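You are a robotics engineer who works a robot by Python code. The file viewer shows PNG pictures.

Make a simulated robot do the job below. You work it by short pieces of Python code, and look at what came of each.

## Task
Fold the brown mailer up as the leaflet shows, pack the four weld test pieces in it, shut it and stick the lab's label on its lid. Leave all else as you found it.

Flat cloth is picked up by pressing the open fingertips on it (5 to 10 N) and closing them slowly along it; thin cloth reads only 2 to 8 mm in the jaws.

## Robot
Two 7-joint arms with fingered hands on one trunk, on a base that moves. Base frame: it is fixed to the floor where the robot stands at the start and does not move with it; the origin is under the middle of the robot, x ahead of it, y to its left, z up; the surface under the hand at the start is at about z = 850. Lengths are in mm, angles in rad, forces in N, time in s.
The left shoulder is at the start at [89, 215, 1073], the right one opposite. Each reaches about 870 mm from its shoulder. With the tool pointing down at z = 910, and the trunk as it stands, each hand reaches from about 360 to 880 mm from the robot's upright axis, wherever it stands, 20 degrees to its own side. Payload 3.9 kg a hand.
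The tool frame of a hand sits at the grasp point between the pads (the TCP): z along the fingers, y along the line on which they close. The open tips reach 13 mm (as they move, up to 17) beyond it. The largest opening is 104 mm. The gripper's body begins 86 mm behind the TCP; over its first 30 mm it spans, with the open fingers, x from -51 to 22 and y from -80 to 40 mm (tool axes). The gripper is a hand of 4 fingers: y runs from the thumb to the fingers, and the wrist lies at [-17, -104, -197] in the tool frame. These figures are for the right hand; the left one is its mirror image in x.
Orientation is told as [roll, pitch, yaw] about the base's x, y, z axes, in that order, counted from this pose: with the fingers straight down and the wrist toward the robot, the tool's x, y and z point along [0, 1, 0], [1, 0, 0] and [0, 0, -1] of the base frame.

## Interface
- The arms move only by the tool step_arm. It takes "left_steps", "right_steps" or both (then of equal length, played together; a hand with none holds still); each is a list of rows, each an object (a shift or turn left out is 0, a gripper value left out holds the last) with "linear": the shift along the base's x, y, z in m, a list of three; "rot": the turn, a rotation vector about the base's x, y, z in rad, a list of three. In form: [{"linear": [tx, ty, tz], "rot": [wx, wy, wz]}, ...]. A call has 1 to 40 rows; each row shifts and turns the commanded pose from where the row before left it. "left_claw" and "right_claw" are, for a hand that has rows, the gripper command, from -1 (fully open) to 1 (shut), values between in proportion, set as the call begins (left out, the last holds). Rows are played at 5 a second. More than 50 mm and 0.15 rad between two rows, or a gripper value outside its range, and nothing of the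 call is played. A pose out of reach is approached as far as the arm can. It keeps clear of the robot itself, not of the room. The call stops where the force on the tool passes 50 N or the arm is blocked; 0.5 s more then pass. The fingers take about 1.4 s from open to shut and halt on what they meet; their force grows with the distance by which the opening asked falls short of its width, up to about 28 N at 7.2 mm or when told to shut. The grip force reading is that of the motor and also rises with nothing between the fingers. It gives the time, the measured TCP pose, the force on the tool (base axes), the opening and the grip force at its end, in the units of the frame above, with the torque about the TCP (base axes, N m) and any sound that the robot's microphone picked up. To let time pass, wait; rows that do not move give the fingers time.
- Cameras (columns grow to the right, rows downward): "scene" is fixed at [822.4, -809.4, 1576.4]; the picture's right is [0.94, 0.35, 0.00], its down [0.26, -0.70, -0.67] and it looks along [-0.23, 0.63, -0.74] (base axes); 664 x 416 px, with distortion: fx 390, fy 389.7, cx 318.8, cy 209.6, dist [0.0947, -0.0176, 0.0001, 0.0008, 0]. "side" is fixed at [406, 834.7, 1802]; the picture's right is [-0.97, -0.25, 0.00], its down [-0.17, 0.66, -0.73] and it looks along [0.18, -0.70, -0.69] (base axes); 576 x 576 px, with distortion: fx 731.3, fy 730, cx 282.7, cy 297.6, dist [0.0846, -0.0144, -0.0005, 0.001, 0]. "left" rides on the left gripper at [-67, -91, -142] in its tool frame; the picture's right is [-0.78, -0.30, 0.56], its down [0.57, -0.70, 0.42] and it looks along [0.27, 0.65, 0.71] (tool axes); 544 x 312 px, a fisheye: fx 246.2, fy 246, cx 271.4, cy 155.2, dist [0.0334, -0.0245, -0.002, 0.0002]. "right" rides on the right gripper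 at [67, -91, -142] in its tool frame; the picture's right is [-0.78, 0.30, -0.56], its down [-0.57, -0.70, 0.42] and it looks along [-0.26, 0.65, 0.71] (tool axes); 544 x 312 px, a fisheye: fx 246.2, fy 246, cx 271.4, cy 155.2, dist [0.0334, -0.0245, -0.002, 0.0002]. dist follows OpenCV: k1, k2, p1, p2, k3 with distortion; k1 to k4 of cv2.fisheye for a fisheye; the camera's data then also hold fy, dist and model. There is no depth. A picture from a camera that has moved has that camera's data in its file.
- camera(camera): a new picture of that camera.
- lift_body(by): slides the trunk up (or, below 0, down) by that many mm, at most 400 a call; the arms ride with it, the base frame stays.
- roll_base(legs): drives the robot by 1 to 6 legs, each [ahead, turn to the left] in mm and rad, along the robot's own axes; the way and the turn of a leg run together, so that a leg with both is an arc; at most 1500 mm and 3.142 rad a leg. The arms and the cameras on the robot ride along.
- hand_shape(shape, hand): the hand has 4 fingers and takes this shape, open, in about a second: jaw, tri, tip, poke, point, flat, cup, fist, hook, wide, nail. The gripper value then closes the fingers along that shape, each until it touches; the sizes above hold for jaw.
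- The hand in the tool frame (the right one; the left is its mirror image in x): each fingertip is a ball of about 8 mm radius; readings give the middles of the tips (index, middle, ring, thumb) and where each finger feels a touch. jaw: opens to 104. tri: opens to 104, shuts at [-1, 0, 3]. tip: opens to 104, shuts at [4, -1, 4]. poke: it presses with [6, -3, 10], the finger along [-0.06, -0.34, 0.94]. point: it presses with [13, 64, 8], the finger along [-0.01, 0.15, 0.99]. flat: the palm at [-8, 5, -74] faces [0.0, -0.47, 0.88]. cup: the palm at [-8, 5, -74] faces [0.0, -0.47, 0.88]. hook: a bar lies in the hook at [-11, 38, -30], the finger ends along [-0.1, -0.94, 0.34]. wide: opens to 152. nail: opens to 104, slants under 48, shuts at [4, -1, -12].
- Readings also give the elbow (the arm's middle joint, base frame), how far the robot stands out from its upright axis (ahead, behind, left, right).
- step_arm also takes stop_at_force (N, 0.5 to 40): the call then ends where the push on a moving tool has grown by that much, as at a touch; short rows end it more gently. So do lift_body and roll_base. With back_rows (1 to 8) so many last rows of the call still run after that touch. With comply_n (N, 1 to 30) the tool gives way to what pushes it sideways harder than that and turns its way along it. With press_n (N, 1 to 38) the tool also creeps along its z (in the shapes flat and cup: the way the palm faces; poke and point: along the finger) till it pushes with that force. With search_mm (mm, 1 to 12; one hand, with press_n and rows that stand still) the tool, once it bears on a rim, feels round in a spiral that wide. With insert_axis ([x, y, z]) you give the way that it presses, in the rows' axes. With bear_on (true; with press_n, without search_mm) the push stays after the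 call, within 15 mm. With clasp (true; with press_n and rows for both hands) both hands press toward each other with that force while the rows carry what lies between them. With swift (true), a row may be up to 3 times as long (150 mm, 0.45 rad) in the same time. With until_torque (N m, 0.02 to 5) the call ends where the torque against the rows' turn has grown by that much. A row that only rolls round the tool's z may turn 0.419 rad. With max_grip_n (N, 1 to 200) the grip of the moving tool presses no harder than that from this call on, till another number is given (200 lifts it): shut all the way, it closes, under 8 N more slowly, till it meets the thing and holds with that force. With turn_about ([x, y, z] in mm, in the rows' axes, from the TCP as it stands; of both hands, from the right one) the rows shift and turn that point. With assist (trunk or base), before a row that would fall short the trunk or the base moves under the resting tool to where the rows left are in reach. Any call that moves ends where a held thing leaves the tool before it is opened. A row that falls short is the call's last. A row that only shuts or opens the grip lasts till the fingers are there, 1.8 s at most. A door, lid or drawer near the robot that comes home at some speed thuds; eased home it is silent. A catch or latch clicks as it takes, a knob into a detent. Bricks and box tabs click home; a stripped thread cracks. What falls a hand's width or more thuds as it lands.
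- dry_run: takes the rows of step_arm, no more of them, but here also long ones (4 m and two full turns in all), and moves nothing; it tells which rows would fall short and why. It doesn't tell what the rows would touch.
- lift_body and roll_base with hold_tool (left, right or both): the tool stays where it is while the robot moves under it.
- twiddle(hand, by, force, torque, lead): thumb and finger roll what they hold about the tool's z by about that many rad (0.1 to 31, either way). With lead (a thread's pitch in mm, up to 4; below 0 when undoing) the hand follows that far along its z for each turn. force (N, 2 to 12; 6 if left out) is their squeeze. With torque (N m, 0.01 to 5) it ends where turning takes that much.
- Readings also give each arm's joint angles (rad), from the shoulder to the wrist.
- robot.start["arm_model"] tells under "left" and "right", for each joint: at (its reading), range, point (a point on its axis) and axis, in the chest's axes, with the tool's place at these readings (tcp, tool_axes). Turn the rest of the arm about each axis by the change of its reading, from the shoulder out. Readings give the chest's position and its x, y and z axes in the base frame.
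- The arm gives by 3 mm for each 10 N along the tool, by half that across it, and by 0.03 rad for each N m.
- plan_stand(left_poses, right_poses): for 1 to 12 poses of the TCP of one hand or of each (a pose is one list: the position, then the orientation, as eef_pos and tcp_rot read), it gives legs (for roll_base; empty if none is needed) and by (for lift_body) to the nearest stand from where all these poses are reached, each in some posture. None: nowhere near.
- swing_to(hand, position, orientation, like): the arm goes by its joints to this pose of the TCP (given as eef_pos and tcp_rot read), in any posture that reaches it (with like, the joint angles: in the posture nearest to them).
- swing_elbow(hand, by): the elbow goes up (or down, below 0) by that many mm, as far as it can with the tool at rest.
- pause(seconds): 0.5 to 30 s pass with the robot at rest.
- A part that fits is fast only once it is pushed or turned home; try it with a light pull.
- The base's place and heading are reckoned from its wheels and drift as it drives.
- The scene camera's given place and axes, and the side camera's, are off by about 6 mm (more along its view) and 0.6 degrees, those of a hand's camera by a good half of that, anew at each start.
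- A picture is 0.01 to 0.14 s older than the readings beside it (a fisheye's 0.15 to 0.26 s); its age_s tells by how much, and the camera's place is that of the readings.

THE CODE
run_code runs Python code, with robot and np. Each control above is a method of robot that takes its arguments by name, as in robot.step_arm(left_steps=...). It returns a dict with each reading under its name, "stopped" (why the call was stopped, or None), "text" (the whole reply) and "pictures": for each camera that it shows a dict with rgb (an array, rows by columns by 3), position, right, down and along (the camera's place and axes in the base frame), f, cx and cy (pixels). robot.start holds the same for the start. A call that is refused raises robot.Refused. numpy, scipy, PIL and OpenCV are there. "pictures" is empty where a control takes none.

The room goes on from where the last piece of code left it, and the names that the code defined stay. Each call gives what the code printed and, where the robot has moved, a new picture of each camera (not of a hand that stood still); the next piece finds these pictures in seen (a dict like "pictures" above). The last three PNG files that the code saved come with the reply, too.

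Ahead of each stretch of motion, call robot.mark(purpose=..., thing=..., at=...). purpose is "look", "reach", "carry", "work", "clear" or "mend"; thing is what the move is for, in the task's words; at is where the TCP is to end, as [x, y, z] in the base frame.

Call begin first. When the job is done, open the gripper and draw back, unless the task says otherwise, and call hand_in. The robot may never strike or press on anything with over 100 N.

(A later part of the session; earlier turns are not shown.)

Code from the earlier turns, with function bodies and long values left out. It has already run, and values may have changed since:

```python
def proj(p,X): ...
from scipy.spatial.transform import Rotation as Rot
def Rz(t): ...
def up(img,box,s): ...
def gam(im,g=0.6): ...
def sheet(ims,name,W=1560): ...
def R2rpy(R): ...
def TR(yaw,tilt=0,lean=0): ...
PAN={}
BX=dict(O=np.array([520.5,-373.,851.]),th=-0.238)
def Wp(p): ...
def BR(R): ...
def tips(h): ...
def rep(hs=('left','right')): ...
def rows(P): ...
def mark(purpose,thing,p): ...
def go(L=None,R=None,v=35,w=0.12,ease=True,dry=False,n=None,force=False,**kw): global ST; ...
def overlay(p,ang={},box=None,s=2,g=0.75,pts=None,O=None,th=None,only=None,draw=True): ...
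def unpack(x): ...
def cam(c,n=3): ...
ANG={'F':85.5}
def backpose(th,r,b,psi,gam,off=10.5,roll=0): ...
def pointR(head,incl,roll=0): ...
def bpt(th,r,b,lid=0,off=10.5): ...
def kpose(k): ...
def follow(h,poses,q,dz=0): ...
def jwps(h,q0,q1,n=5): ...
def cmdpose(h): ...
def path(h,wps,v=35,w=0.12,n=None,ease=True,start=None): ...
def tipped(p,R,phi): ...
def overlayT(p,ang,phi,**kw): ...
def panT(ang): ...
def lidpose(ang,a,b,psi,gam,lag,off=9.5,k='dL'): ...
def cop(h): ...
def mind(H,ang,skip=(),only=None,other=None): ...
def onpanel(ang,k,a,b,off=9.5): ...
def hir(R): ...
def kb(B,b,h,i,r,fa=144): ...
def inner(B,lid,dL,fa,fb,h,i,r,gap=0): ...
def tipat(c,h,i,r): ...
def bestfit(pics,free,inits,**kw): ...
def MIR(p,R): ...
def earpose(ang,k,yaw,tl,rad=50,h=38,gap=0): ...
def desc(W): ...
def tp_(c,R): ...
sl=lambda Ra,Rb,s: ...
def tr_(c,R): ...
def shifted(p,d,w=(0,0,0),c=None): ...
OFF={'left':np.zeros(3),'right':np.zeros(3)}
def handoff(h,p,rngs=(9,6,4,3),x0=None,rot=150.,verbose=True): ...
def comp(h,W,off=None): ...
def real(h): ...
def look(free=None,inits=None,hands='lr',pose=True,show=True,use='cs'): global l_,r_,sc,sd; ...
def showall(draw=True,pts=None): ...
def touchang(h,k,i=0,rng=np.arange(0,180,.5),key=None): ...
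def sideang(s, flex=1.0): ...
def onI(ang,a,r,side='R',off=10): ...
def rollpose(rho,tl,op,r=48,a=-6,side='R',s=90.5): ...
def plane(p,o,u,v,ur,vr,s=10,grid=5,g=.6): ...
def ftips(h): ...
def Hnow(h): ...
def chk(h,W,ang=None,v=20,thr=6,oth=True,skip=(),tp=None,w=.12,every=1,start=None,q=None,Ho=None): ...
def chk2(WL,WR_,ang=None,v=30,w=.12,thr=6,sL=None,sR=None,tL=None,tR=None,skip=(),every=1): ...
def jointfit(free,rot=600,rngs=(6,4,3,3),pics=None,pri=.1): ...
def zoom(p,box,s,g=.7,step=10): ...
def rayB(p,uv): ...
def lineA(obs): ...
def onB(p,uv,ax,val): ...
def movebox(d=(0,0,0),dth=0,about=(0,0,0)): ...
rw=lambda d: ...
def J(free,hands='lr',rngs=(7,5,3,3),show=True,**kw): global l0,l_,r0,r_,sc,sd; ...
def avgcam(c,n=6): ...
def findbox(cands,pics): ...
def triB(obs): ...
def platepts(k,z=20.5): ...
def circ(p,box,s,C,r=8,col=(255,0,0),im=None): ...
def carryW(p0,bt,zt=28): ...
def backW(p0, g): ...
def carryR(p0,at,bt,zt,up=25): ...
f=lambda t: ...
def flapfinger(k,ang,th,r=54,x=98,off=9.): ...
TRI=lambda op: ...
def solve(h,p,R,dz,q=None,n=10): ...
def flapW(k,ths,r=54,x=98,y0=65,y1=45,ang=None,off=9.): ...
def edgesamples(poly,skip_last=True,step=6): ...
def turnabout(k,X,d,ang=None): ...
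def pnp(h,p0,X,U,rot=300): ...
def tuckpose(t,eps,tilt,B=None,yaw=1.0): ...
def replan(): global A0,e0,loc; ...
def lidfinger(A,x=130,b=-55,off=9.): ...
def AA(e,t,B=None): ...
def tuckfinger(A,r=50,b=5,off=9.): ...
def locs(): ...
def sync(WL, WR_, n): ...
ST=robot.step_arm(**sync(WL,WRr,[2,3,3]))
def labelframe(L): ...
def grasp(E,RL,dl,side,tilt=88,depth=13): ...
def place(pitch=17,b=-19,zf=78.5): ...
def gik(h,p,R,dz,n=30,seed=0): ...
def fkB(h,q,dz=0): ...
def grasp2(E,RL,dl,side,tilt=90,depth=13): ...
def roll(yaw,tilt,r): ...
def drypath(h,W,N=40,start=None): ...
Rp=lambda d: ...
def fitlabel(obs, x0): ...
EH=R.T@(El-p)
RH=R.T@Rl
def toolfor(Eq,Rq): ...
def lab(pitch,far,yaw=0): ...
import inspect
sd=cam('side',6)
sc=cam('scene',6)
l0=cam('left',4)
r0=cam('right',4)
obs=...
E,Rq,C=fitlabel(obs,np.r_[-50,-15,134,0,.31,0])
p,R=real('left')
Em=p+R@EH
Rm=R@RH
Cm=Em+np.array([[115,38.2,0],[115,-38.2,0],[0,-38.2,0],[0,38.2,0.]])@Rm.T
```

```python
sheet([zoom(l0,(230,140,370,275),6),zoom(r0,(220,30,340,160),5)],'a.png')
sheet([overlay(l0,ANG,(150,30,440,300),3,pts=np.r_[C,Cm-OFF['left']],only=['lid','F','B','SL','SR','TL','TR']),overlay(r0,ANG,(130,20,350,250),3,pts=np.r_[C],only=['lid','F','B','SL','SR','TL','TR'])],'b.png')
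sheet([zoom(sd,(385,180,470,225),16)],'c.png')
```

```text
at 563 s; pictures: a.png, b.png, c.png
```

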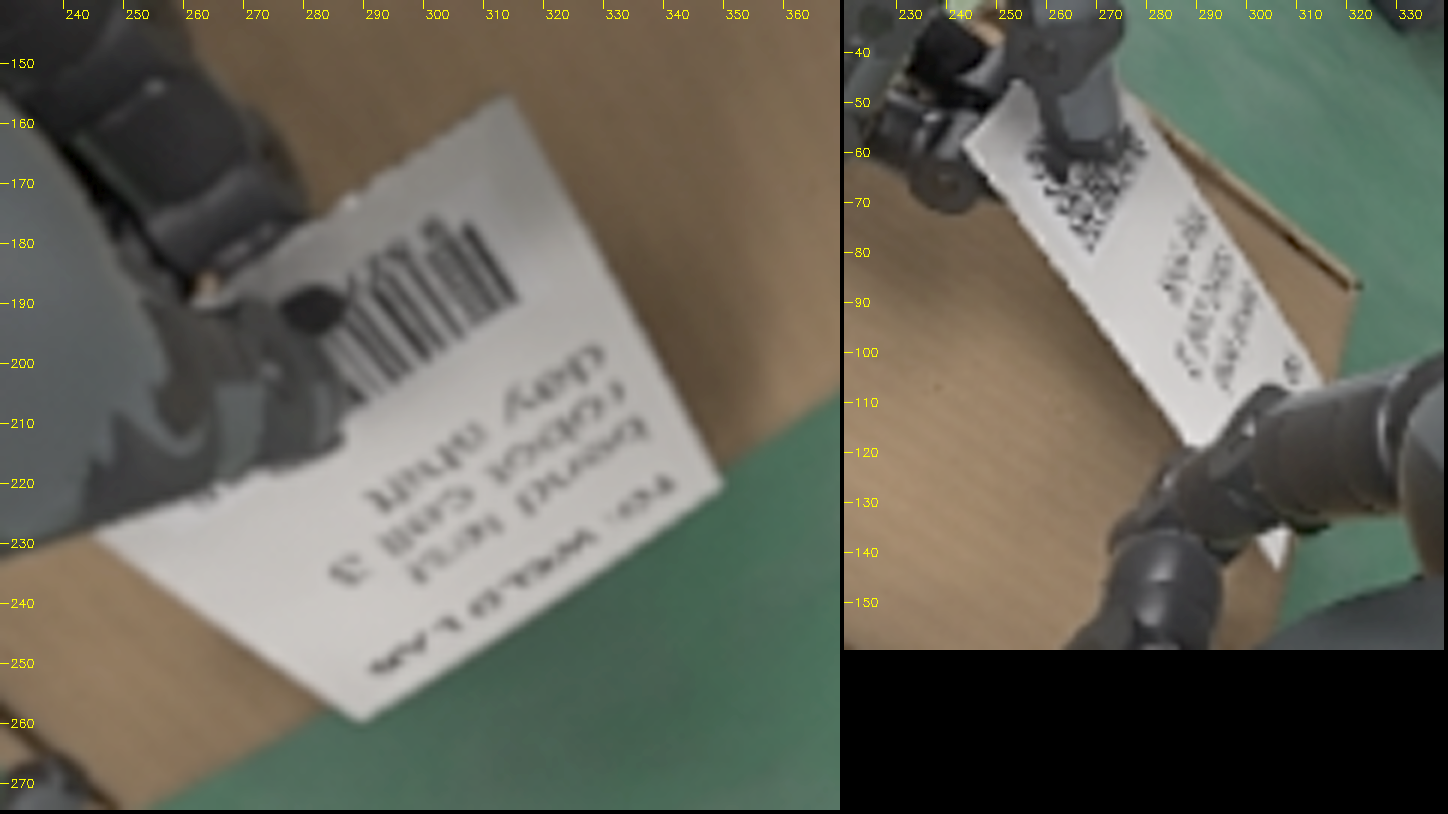

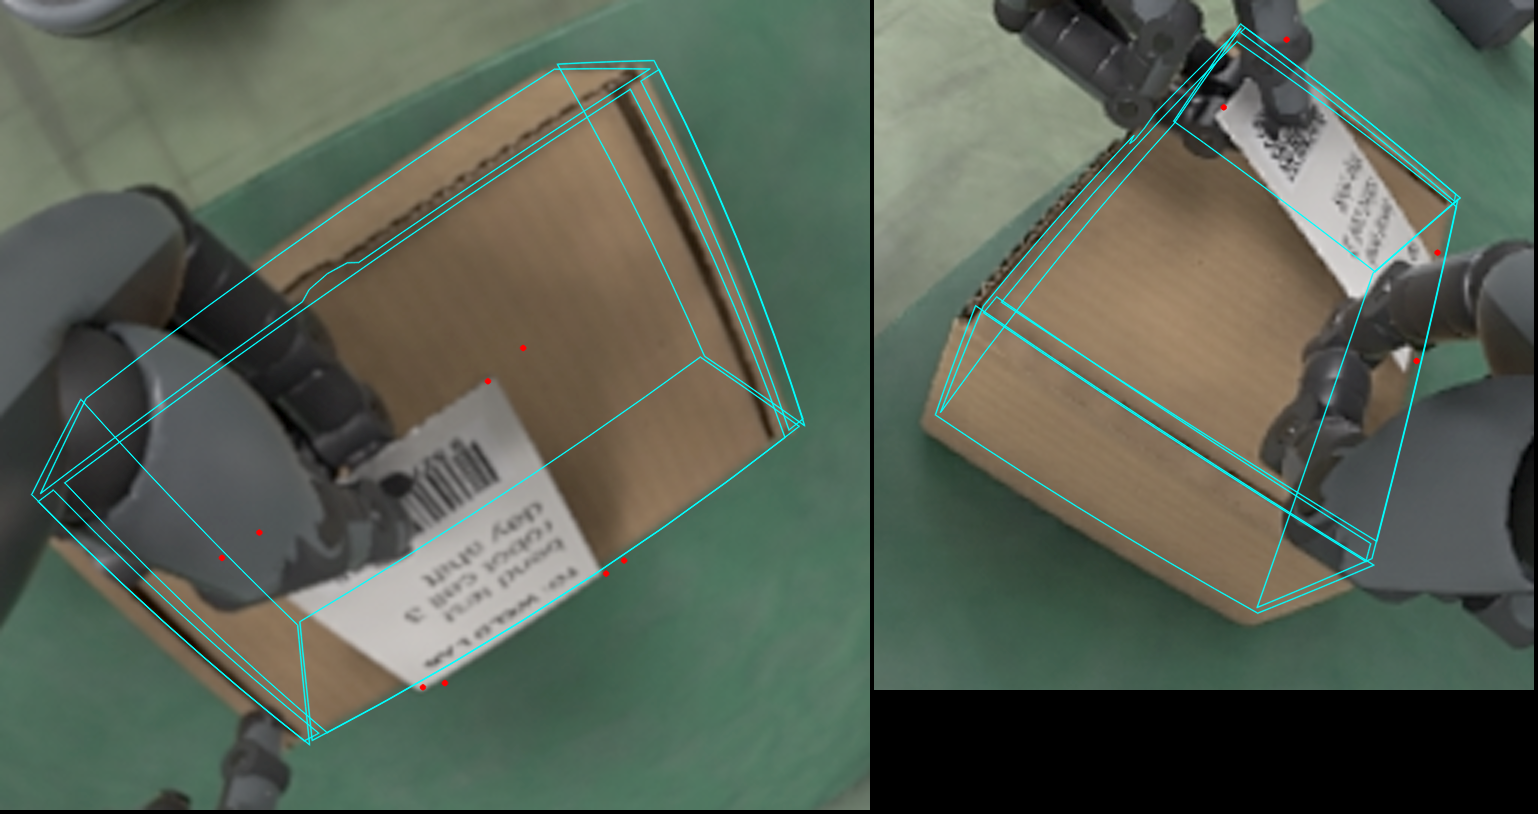

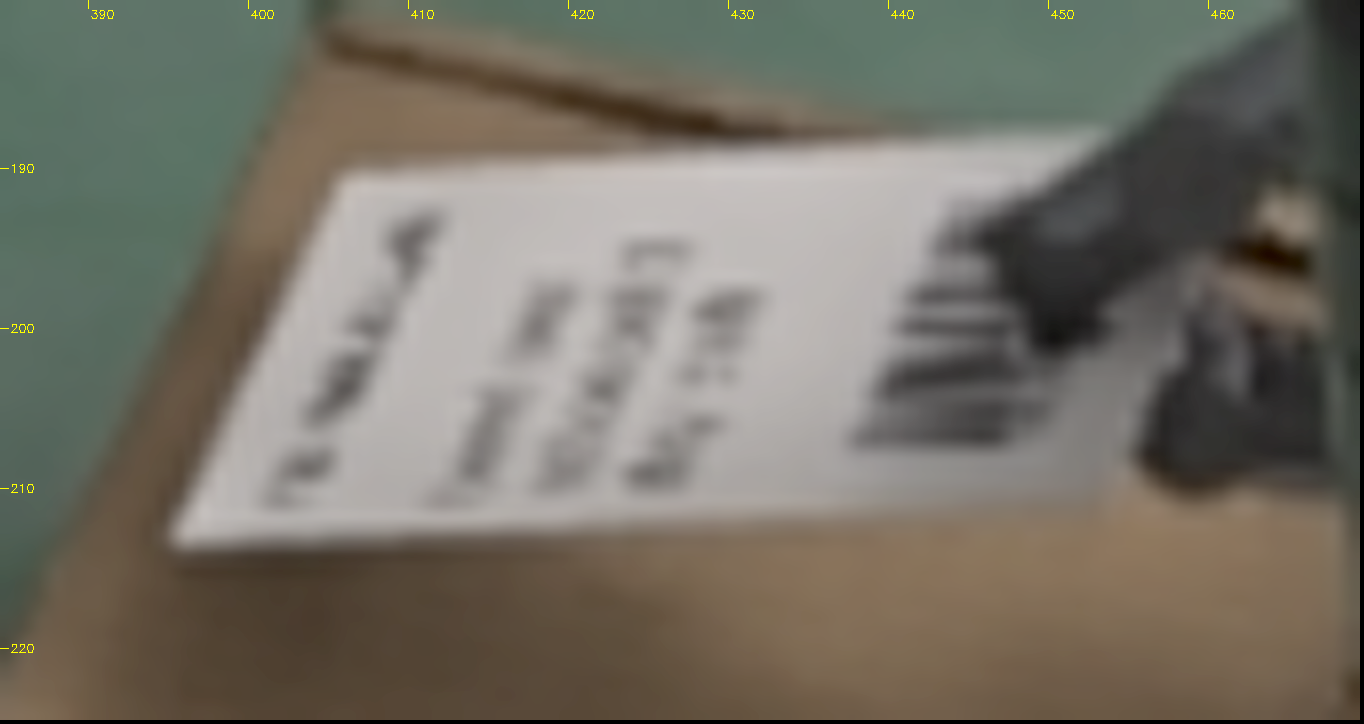

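```python
obs=[(sd,0,(394.7,213.4)),(sd,1,(405.3,189.9)),(sd,3,(452.6,210.7)),(sc,0,(254.5,210.5)),(sc,1,(233.4,233.6)),(sc,3,(211.5,182.0)),(sc,2,(188.2,203.3))]
E,Rq,C=fitlabel(obs,np.r_[-50,-15,134,0,.31,0]); print(E,np.degrees(Rot.from_matrix(Rq).as_euler('xyz')),C.round(1))
print(triB([(sd,(452.6,210.7)),(sc,(211.5,182.0))]))
# label in the left camera (read coords)
obsl=[(l0,0,(350.2,220.3)),(l0,1,(289.3,260.3)),(l0,3,(314.3,155.0)),]
E2,Rq2,C2=fitlabel(obsl+[(l0,0,(350.2,220.3))],np.r_[Em-OFF['left'],Rot.from_matrix(Rm).as_rotvec()]); print(E2,np.degrees(Rot.from_matrix(Rq2).as_euler('xyz')),C2.round(1))
sheet([zoom(l0,(330,35,430,190),5),zoom(l0,(150,190,270,290),6)],'a.png')
```

```text
res 0.96
[-48.6   -7.93 138.04] [-3.54 18.81 -1.6 ] [[ 60.5  27.2  98.7]
 [ 59.9 -49.1 103.2]
 [-48.9 -46.1 140.3]
 [-48.3  30.2 135.8]]
(array([-47.04,  29.28, 135.7 ]), [[0.2, -0.1], [0.2, 0.0]])
res 0.0
[-52.58 -16.33 141.05] [-3.04 19.63 -1.43] [[ 56.   19.1 100.5]
 [ 55.4 -57.2 104.3]
 [-52.9 -54.5 143. ]
 [-52.3  21.8 139.1]]
at 563 s; pictures: a.png
```

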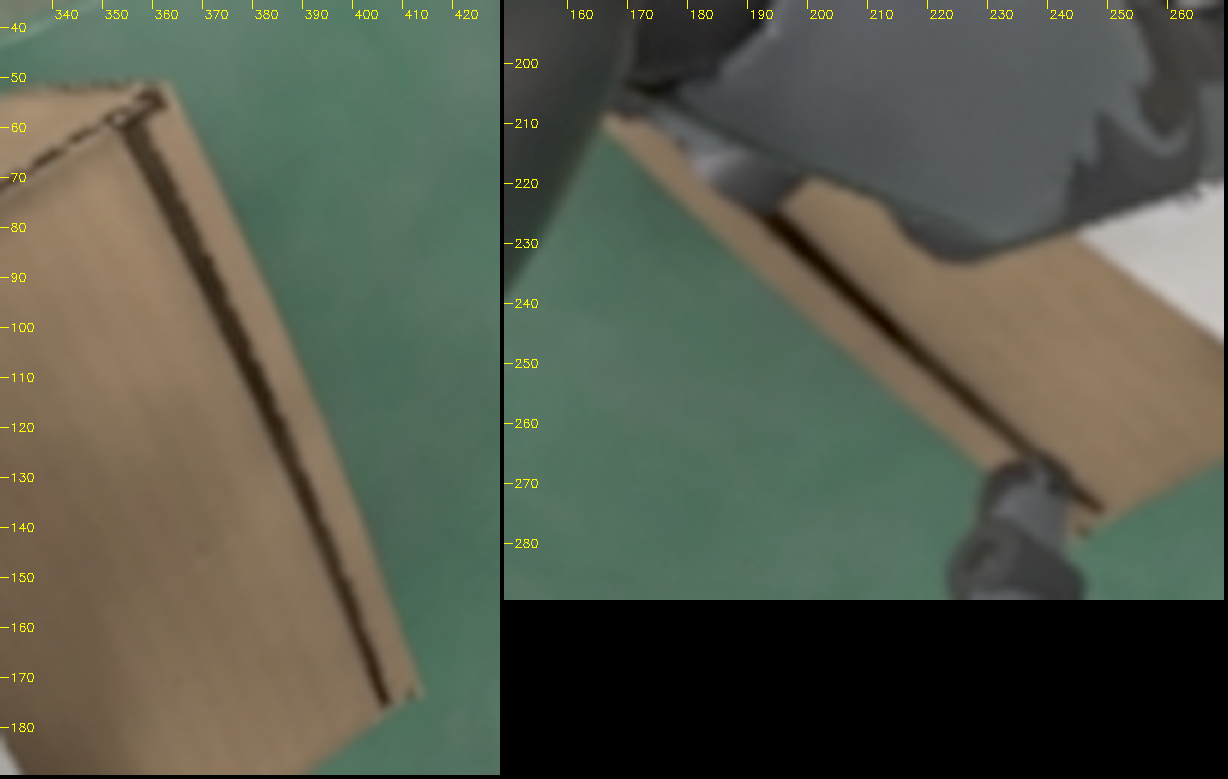

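```python
T=panT(ANG); 
for k in ['TL','TR']:
    R_,t_=T[k]; print(k,(np.c_[np.array(PAN[k][3],float),np.zeros(4)]@R_.T+t_).round(1).tolist())
x=pnp('left',l0,np.array([[-77.3,119.5,79],[77.3,119.5,79],[77.3,-119.5,79]]),np.array([[363.5,50.5],[414.5,174.2],[243.5,281]]),rot=1000)
OFF['left']=np.array([4.,7.5,-1.3])
Rq0=Rot.from_euler('xyz',[-3.3,19.0,-1.5],degrees=True).as_matrix(); far0=np.array([60.0,-11.2,101.2]); E0=far0-Rq0@[115,0,0]
p,R=real('left'); EH=R.T@(E0-p); RH=R.T@Rq0; print(EH,RH)
print('tips real',tips('left')+OFF['left'])
print('tips in label frame',((tips('left')+OFF['left']-E0)@Rq0).round(1))
WL=[lab(19,[57.5,-19,82])]
print(WL[0][0],np.degrees(R2rpy(WL[0][1])))
chk('left',WL,thr=14,every=3)
WL2=[lab(19,[57.5,-19,79.5])]
chk('left',WL2,thr=14,every=30)
go(L=comp('left',WL),dry=True)
```

```text
TL [[-74.0, 119.5, 80.5], [-74.0, 112.0, 80.5], [74.0, 112.0, 80.5], [74.0, 119.5, 80.5]]
TR [[-74.0, -119.5, 80.5], [-74.0, -112.0, 80.5], [74.0, -112.0, 80.5], [74.0, -119.5, 80.5]]
[ 4.1  8.  -5.5] [-0.01 -0.01  0.03] [[-1.7, -0.8], [0.1, 0.4], [2.1, 0.9]]
[ -5.68   2.62 -12.82] [[ 0.16 -0.98 -0.14]
 [-0.12  0.12 -0.98]
 [ 0.98  0.18 -0.1 ]]
tips real [[-35.39  -3.76 127.9 ]
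 [-32.86 -21.89 127.3 ]
 [-88.75 -51.69 160.6 ]
 [-29.81 -12.86 137.66]]
tips in label frame [[ 16.    5.3  -5.6]
 [ 19.  -12.8  -6.2]
 [-43.9 -44.8   5.5]
 [ 18.3  -4.3   5. ]]
[-38.02 -22.57 115.41] [-24.67  62.99 164.08]
0 [-36. -12. 135.] e 0.0 [ 1.23  0.49 -1.27  1.72 -2.31  1.71  1.62] {}
3 [-38. -23. 115.] e 0.0 [ 1.23  0.41 -1.31  1.63 -2.34  1.73  1.62] {'middle/F': 10.8, 'middle1/F': 9.3, 'ring1/F': 13.6, 'middle1/lid': 13.7, 'middle1/tuck': 13.7}
0 [-36. -12. 135.] e 0.0 [ 1.23  0.49 -1.27  1.72 -2.31  1.71  1.62] {}
3 [-38. -23. 113.] e 0.0 [ 1.22  0.41 -1.32  1.62 -2.34  1.73  1.62] {'middle/F': 8.4, 'middle1/F': 6.9, 'ring1/F': 11.8, 'ring/F': 13.3, 'middle/lid': 12.1, 'middle1/lid': 11.4, 'middle/tuck': 12.1, 'middle1/tuck': 11.4}
2 ['every row is in reach']
at 563 s; pictures: scene, side
```

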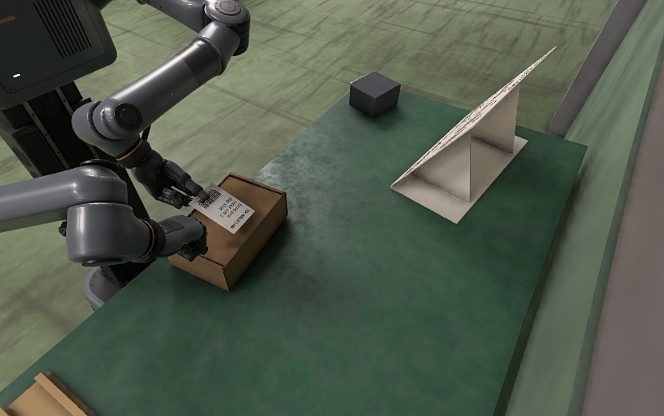

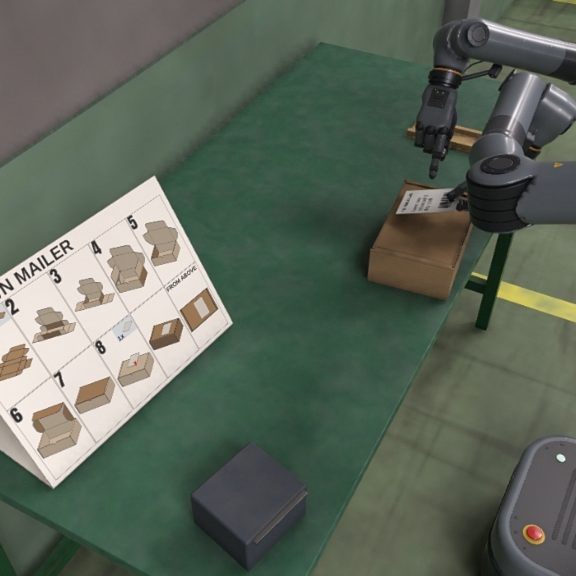

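```python
WR=[tr_(np.array([38,-50,122.]),TR(88)),tr_(np.array([49,-19,103.]),TR(88))]
WL=[lab(19,[57.5,-19,82])]
try: chk2(WL,WR,thr=25)
except Exception as e: print('ERR',e)
Ps=go(L=comp('left',WL),R=comp('right',WR),v=14,dry=True)
```

```text
ERR 'list' object is not callable
8 ['every row is in reach']
at 563 s; pictures: scene, side
```

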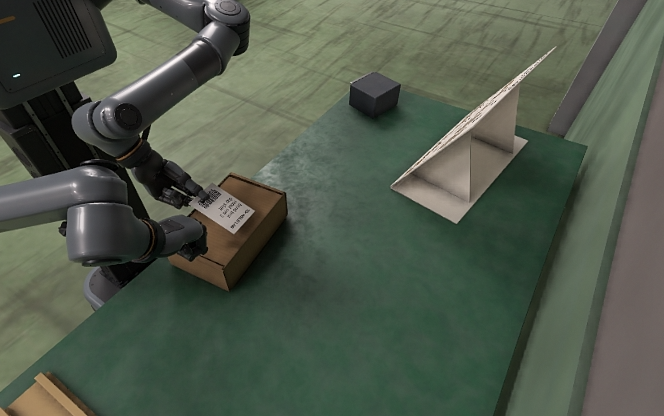

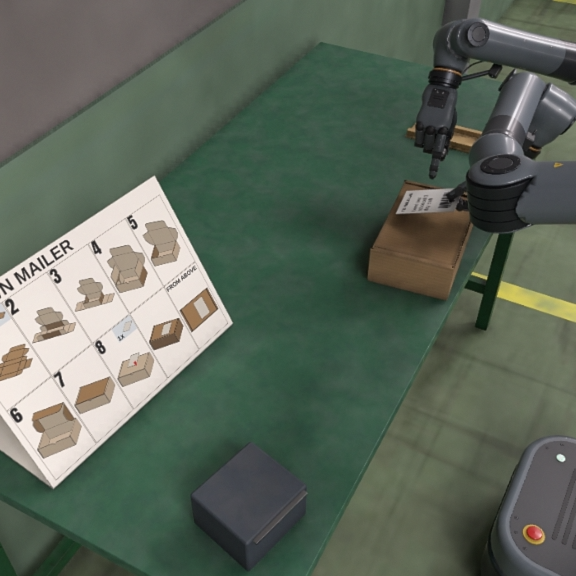

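```python
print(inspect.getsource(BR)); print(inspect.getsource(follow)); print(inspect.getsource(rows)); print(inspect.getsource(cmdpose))
import types
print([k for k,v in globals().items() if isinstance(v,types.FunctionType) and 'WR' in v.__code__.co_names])
WRr=WR
def WR(R): return Rz(BX['th'])@R
chk2(WL,WRr,thr=25,v=14)
```

```text
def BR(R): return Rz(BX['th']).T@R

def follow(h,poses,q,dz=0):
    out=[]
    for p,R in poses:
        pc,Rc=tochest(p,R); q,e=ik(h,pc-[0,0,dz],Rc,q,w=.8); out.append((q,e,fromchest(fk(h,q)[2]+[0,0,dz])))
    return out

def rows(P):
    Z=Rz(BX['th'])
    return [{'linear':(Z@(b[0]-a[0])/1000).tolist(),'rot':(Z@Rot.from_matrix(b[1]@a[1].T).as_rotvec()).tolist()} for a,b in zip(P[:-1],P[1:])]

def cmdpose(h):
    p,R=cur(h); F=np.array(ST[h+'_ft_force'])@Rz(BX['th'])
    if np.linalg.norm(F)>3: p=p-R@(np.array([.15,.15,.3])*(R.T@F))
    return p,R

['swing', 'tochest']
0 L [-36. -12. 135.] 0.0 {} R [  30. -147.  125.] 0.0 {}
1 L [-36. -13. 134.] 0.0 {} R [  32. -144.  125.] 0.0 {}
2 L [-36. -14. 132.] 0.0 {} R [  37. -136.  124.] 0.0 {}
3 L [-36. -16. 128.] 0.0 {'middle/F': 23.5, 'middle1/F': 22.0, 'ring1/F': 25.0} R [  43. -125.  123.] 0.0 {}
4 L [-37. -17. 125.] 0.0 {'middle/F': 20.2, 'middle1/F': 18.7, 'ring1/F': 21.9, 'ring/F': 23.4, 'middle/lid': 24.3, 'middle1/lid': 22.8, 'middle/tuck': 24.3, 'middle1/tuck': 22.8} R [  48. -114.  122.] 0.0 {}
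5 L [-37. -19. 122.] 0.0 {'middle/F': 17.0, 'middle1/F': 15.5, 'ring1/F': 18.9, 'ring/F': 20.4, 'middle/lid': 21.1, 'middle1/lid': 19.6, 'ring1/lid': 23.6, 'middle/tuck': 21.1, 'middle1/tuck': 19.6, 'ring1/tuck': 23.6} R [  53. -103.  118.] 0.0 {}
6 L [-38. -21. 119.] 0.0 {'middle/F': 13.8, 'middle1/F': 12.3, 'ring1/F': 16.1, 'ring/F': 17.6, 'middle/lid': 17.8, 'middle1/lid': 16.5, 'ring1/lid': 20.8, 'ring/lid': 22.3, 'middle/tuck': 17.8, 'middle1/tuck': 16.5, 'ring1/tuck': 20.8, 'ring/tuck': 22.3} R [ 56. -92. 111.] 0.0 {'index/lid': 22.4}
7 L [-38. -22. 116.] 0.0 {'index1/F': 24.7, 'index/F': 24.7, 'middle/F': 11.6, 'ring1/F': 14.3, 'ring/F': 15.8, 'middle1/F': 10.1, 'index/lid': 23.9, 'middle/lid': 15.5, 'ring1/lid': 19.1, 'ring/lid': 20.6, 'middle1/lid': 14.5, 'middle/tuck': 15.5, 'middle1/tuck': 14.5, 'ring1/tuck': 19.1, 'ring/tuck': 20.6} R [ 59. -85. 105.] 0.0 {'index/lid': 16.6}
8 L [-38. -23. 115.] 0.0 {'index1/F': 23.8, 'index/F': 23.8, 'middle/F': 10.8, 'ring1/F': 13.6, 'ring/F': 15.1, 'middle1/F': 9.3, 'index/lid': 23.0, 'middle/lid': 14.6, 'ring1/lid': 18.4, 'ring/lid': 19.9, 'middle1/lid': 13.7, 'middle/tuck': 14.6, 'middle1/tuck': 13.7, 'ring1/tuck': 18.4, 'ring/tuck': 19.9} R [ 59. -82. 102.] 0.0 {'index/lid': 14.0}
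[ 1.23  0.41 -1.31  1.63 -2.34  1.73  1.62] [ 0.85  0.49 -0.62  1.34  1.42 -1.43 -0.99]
at 563 s; pictures: none, as the robot has not moved
```

```python
mark('carry',"the lab's label",WL[-1][0])
go(L=comp('left',WL),R=comp('right',WRr),v=14); rep()
sd=cam('side',6); sc=cam('scene',6); l0=cam('left',4); r0=cam('right',4)
p,R=real('left'); Em=p+R@EH; Rm=R@RH; CL=np.array([[115,38.2,0],[115,-38.2,0],[0,-38.2,0],[0,38.2,0.]]); Cm=Em+CL@Rm.T; print(Cm.round(1))
tipR=tips('right')[0]+OFF['right']; print(tipR)
print(proj(sd,[Wp(c) for c in Cm]).round(1).tolist(),proj(sc,[Wp(c) for c in Cm]).round(1).tolist())
im1=circ(sd,(380,170,480,250),7,[tipR],r=7); im1=circ(sd,(380,170,480,250),7,Cm,r=1,im=im1)
im2=circ(sc,(170,175,280,265),7,[tipR],r=7); im2=circ(sc,(170,175,280,265),7,Cm,r=1,im=im2)
sheet([im1,im2],'a.png')
sheet([zoom(l0,(150,30,440,300),3),zoom(r0,(130,20,380,280),2)],'b.png')
```

```text
t 565.1 stopped: None
left p [-40.87 -28.47 114.9 ] rpy [-24.98  63.2  163.59] F [-0.4  -0.05  0.8 ] open 0.1 grip 14.8 q [1.23, 0.39, -1.32, 1.61, -2.34, 1.74, 1.63] elb [-136.23  246.62  346.3 ]
   tips [[-40.7, -19.6, 108.5], [-38.1, -37.7, 106.9], [-94.1, -69.5, 138.2], [-35.2, -29.2, 117.7]]
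right p [ 55.46 -93.19 106.1 ] rpy [ 0.06  0.23 88.31] F [-0.6  -0.88 -0.2 ] open 95.8 grip 0.0 q [0.84, 0.51, -0.6, 1.37, 1.42, -1.45, -1.0] elb [-270.19 -296.97  273.1 ]
   tips [[44.1, -30.9, 105.7], [66.3, -100.8, 162.9], [85.4, -103.4, 167.7], [38.1, -62.0, 131.5]]
  > left_touch: [[-8.3, 1.8, 2.9], [9.5, 0.3, 3.3], -, [1.3, 0.0, 3.2]]
  > left joints allow a turn about the tool's z of: [1.571, -1.222]
  > right joints allow a turn about the tool's z of: [0.698, -0.873]
[[ 58.9  20.5  80.7]
 [ 58.7 -55.9  80.5]
 [-50.2 -55.6 117.5]
 [-49.9  20.8 117.6]]
[ 47.6  -21.23 103.67]
[[394.8, 219.1], [405.4, 197.5], [462.9, 193.9], [453.8, 216.3]] [[254.0, 218.2], [233.1, 243.1], [186.5, 213.2], [209.9, 190.0]]
at 565 s; pictures: scene, right, left, side, a.png, b.png
```

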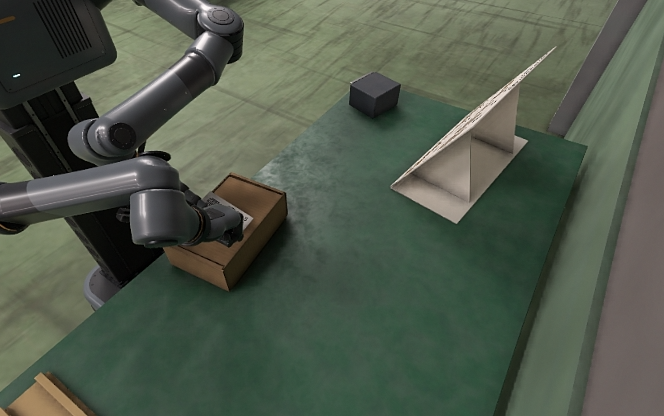

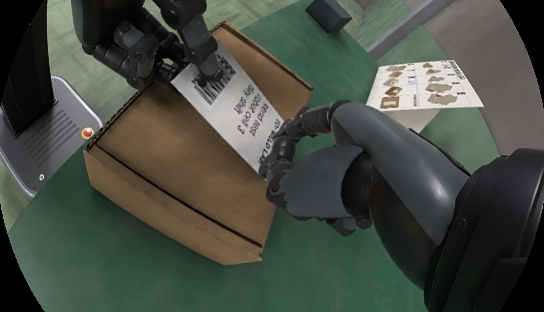

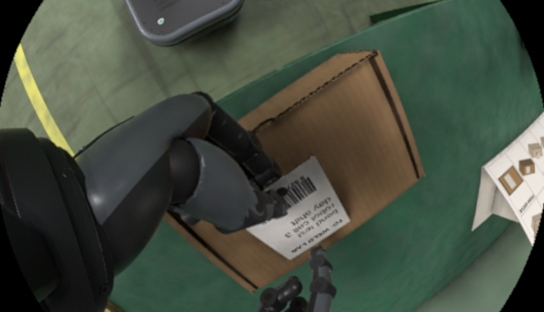

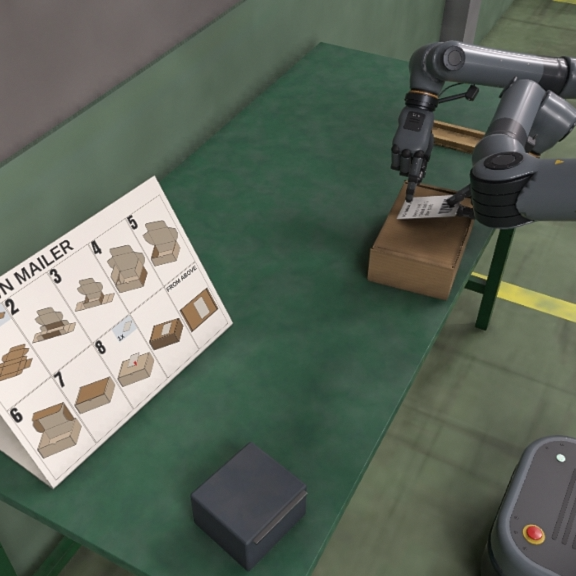

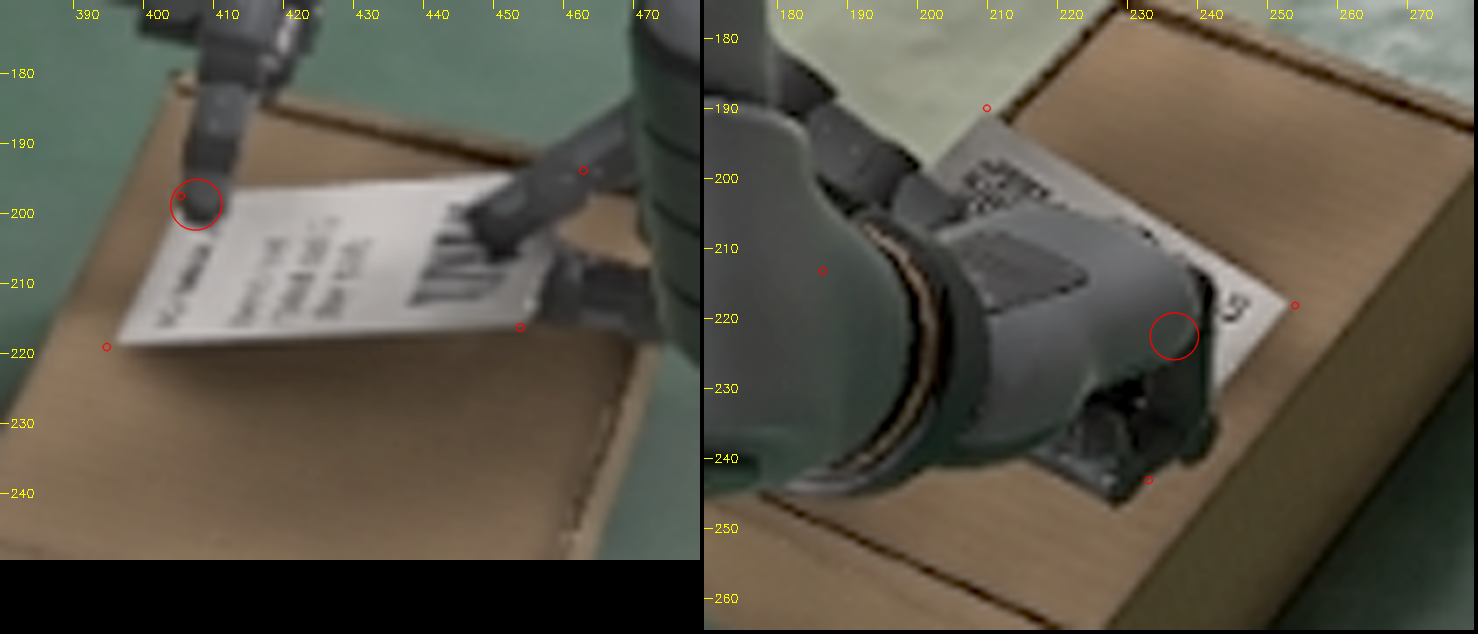

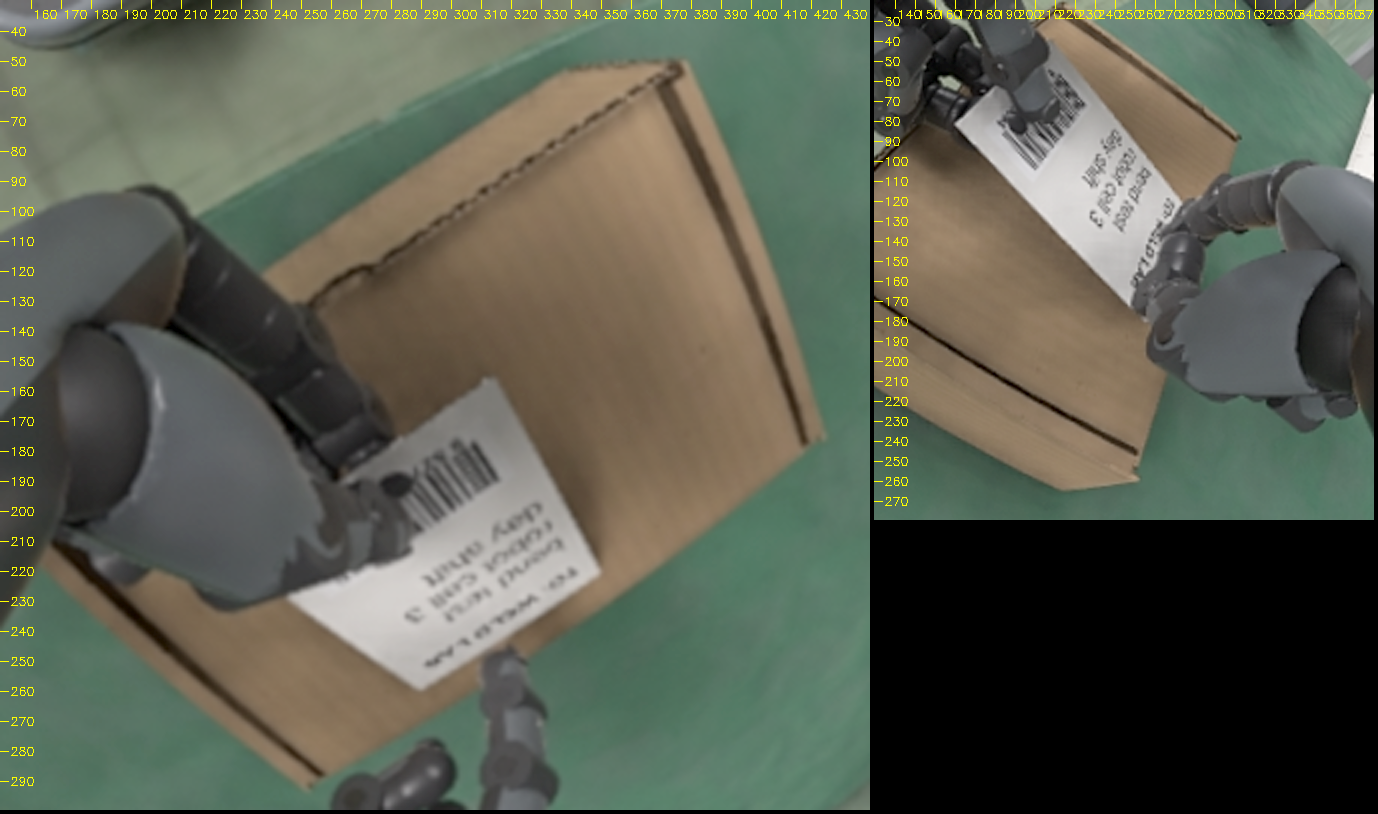

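```python
print(triB([(sd,(395.7,218.7)),(sc,(253.1,218.3))]), triB([(sd,(454.3,215.8)),(sc,(209.7,190.5))]))
x=pnp('left',l0,np.array([[-77.3,119.5,80.5],[77.3,119.5,80.5],[77.3,-119.5,80.5]]),np.array([[378,50.3],[424.5,176],[252.5,293]]),rot=600)
l_=shifted(l0,x[:3],x[3:],np.array(ST['left_eef_pos']))
print([onB(l_,u,2,z).round(1) for u,z in [((349.7,220.5),81),((289,260),81),((349.7,220.5),79),((289,260),79)]])
print(triB([(sd,(395.7,218.7)),(sc,(253.1,218.3)),(l_,(349.7,220.5))]))
print('finger',triB([(sd,(407.7,198.7)),(l_,(317.5,252.5))]))
sheet([zoom(l0,(290,230,345,290),10),zoom(sd,(395,180,425,210),20)],'a.png')
```

```text
(array([57.56, 19.13, 80.97]), [[-0.0, 0.0], [-0.0, -0.0]]) (array([-50.05,  19.39, 117.53]), [[-0.2, 0.1], [-0.2, -0.1]])
[-1.5  5.4  0.5] [-0.02 -0.02  0.05] [[-1.2, -0.7], [-0.1, 0.4], [1.6, 0.7]]
[array([57.9, 18.3, 81. ]), array([ 56.9, -58.2,  81. ]), array([59.9, 18.5, 79. ]), array([ 59. , -58.9,  79. ])]
(array([57.69, 18.74, 81.02]), [[-0.0, -0.1], [-0.1, 0.1], [0.3, -0.3]])
finger (array([ 48.35, -25.65, 101.15]), [[-0.1, -0.2], [-0.0, -0.5]])
at 565 s; pictures: a.png
```

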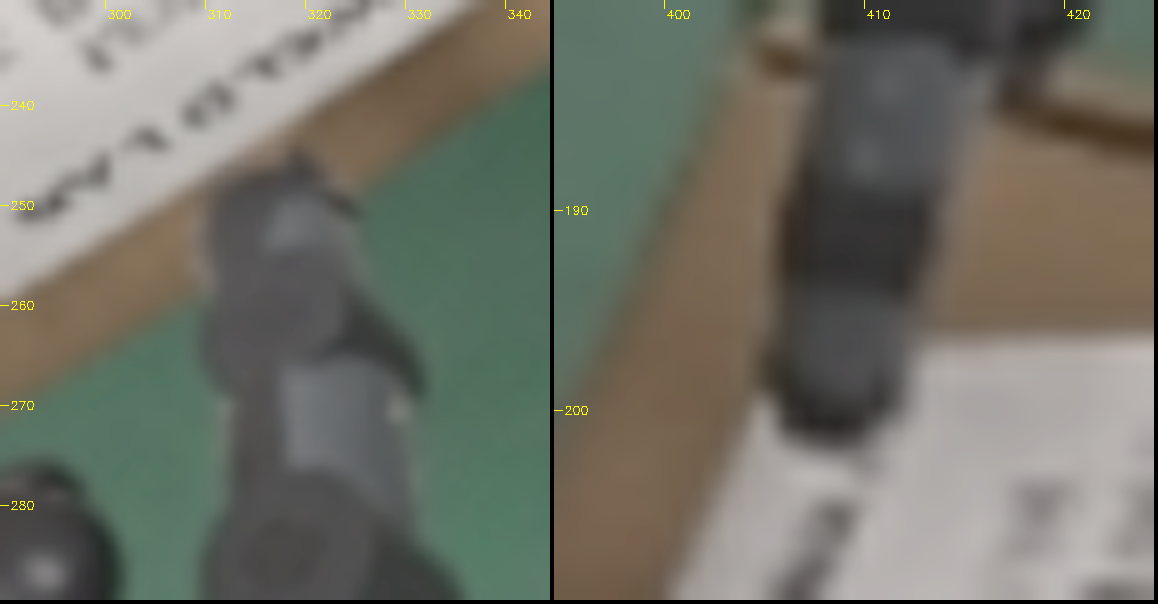

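```python
mark('carry',"the lab's label",real('left')[0]+[0,0,-2.4])
Z=Rz(BX['th'])
dl=[[0,0,-1.2]]*2+[[0,0,0]]*7
dr=[[1,1.5,-3.5]]*2+[[0,0,-2]]+[[0,0,-1.2]]*6
mk=lambda ds:[{'linear':(Z@np.array(d,float)/1000).tolist()} for d in ds]
ST=robot.step_arm(left_steps=mk(dl),right_steps=mk(dr),stop_at_force=2.0); rep()
sd=cam('side',6); sc=cam('scene',6); l0=cam('left',4); r0=cam('right',4)
p,R=real('left'); Em=p+R@EH; Rm=R@RH; Cm=Em+CL@Rm.T; print(Cm.round(1))
tipR=tips('right')[0]+OFF['right']; print(tipR)
im1=circ(sd,(380,170,480,250),7,[tipR],r=7); im1=circ(sd,(380,170,480,250),7,Cm,r=1,im=im1)
im2=circ(sc,(170,175,280,265),7,[tipR],r=7); im2=circ(sc,(170,175,280,265),7,Cm,r=1,im=im2)
sheet([im1,im2],'a.png')
sheet([zoom(l0,(220,140,380,300),5),zoom(r0,(150,30,320,200),4)],'b.png')
```

```text
t 567.5 stopped: stopped in row 9 (right hand): the force on the tool changed by as much as was asked; the commanded pose now lies on the row's line, as far along as the tool got
left p [-41.25 -29.52 111.4 ] rpy [-25.04  63.25 163.76] F [-0.82  0.1  -0.2 ] open 0.1 grip 15.1 q [1.23, 0.38, -1.32, 1.61, -2.35, 1.73, 1.63] elb [-139.34  244.03  347.2 ]
   tips [[-41.1, -20.7, 105.0], [-38.5, -38.6, 103.1], [-94.3, -70.8, 134.6], [-35.6, -30.3, 114.3]]
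right p [ 57.31 -89.34  91.1 ] rpy [ 0.17  0.06 88.08] F [0.57 0.27 1.5 ] open 0.1 grip 0.1 q [0.84, 0.49, -0.62, 1.33, 1.41, -1.43, -1.02] elb [-266.41 -296.51  271.8 ]
   tips [[46.6, -25.8, 91.0], [68.2, -97.2, 147.9], [87.4, -99.9, 152.6], [40.1, -58.1, 116.6]]
  > left_touch: [[-7.7, 1.1, 3.4], [10.1, -1.3, 2.5], -, [-0.5, -0.2, 3.1]]
  > right_touch: [[15.6, 66.4, 7.4], -, -, -]
  > left joints allow a turn about the tool's z of: [1.571, -1.222]
  > right joints allow a turn about the tool's z of: [0.698, -0.873]
  > stopped in row 9 (right hand): the force on the tool changed by as much as was asked; the commanded pose now lies on the row's line, as far along as the tool got
[[ 58.4  19.8  77.3]
 [ 58.5 -56.6  77.1]
 [-50.5 -56.7 114. ]
 [-50.5  19.7 114.1]]
[ 50.14 -16.15  88.98]
at 568 s; pictures: scene, right, left, side, a.png, b.png
```

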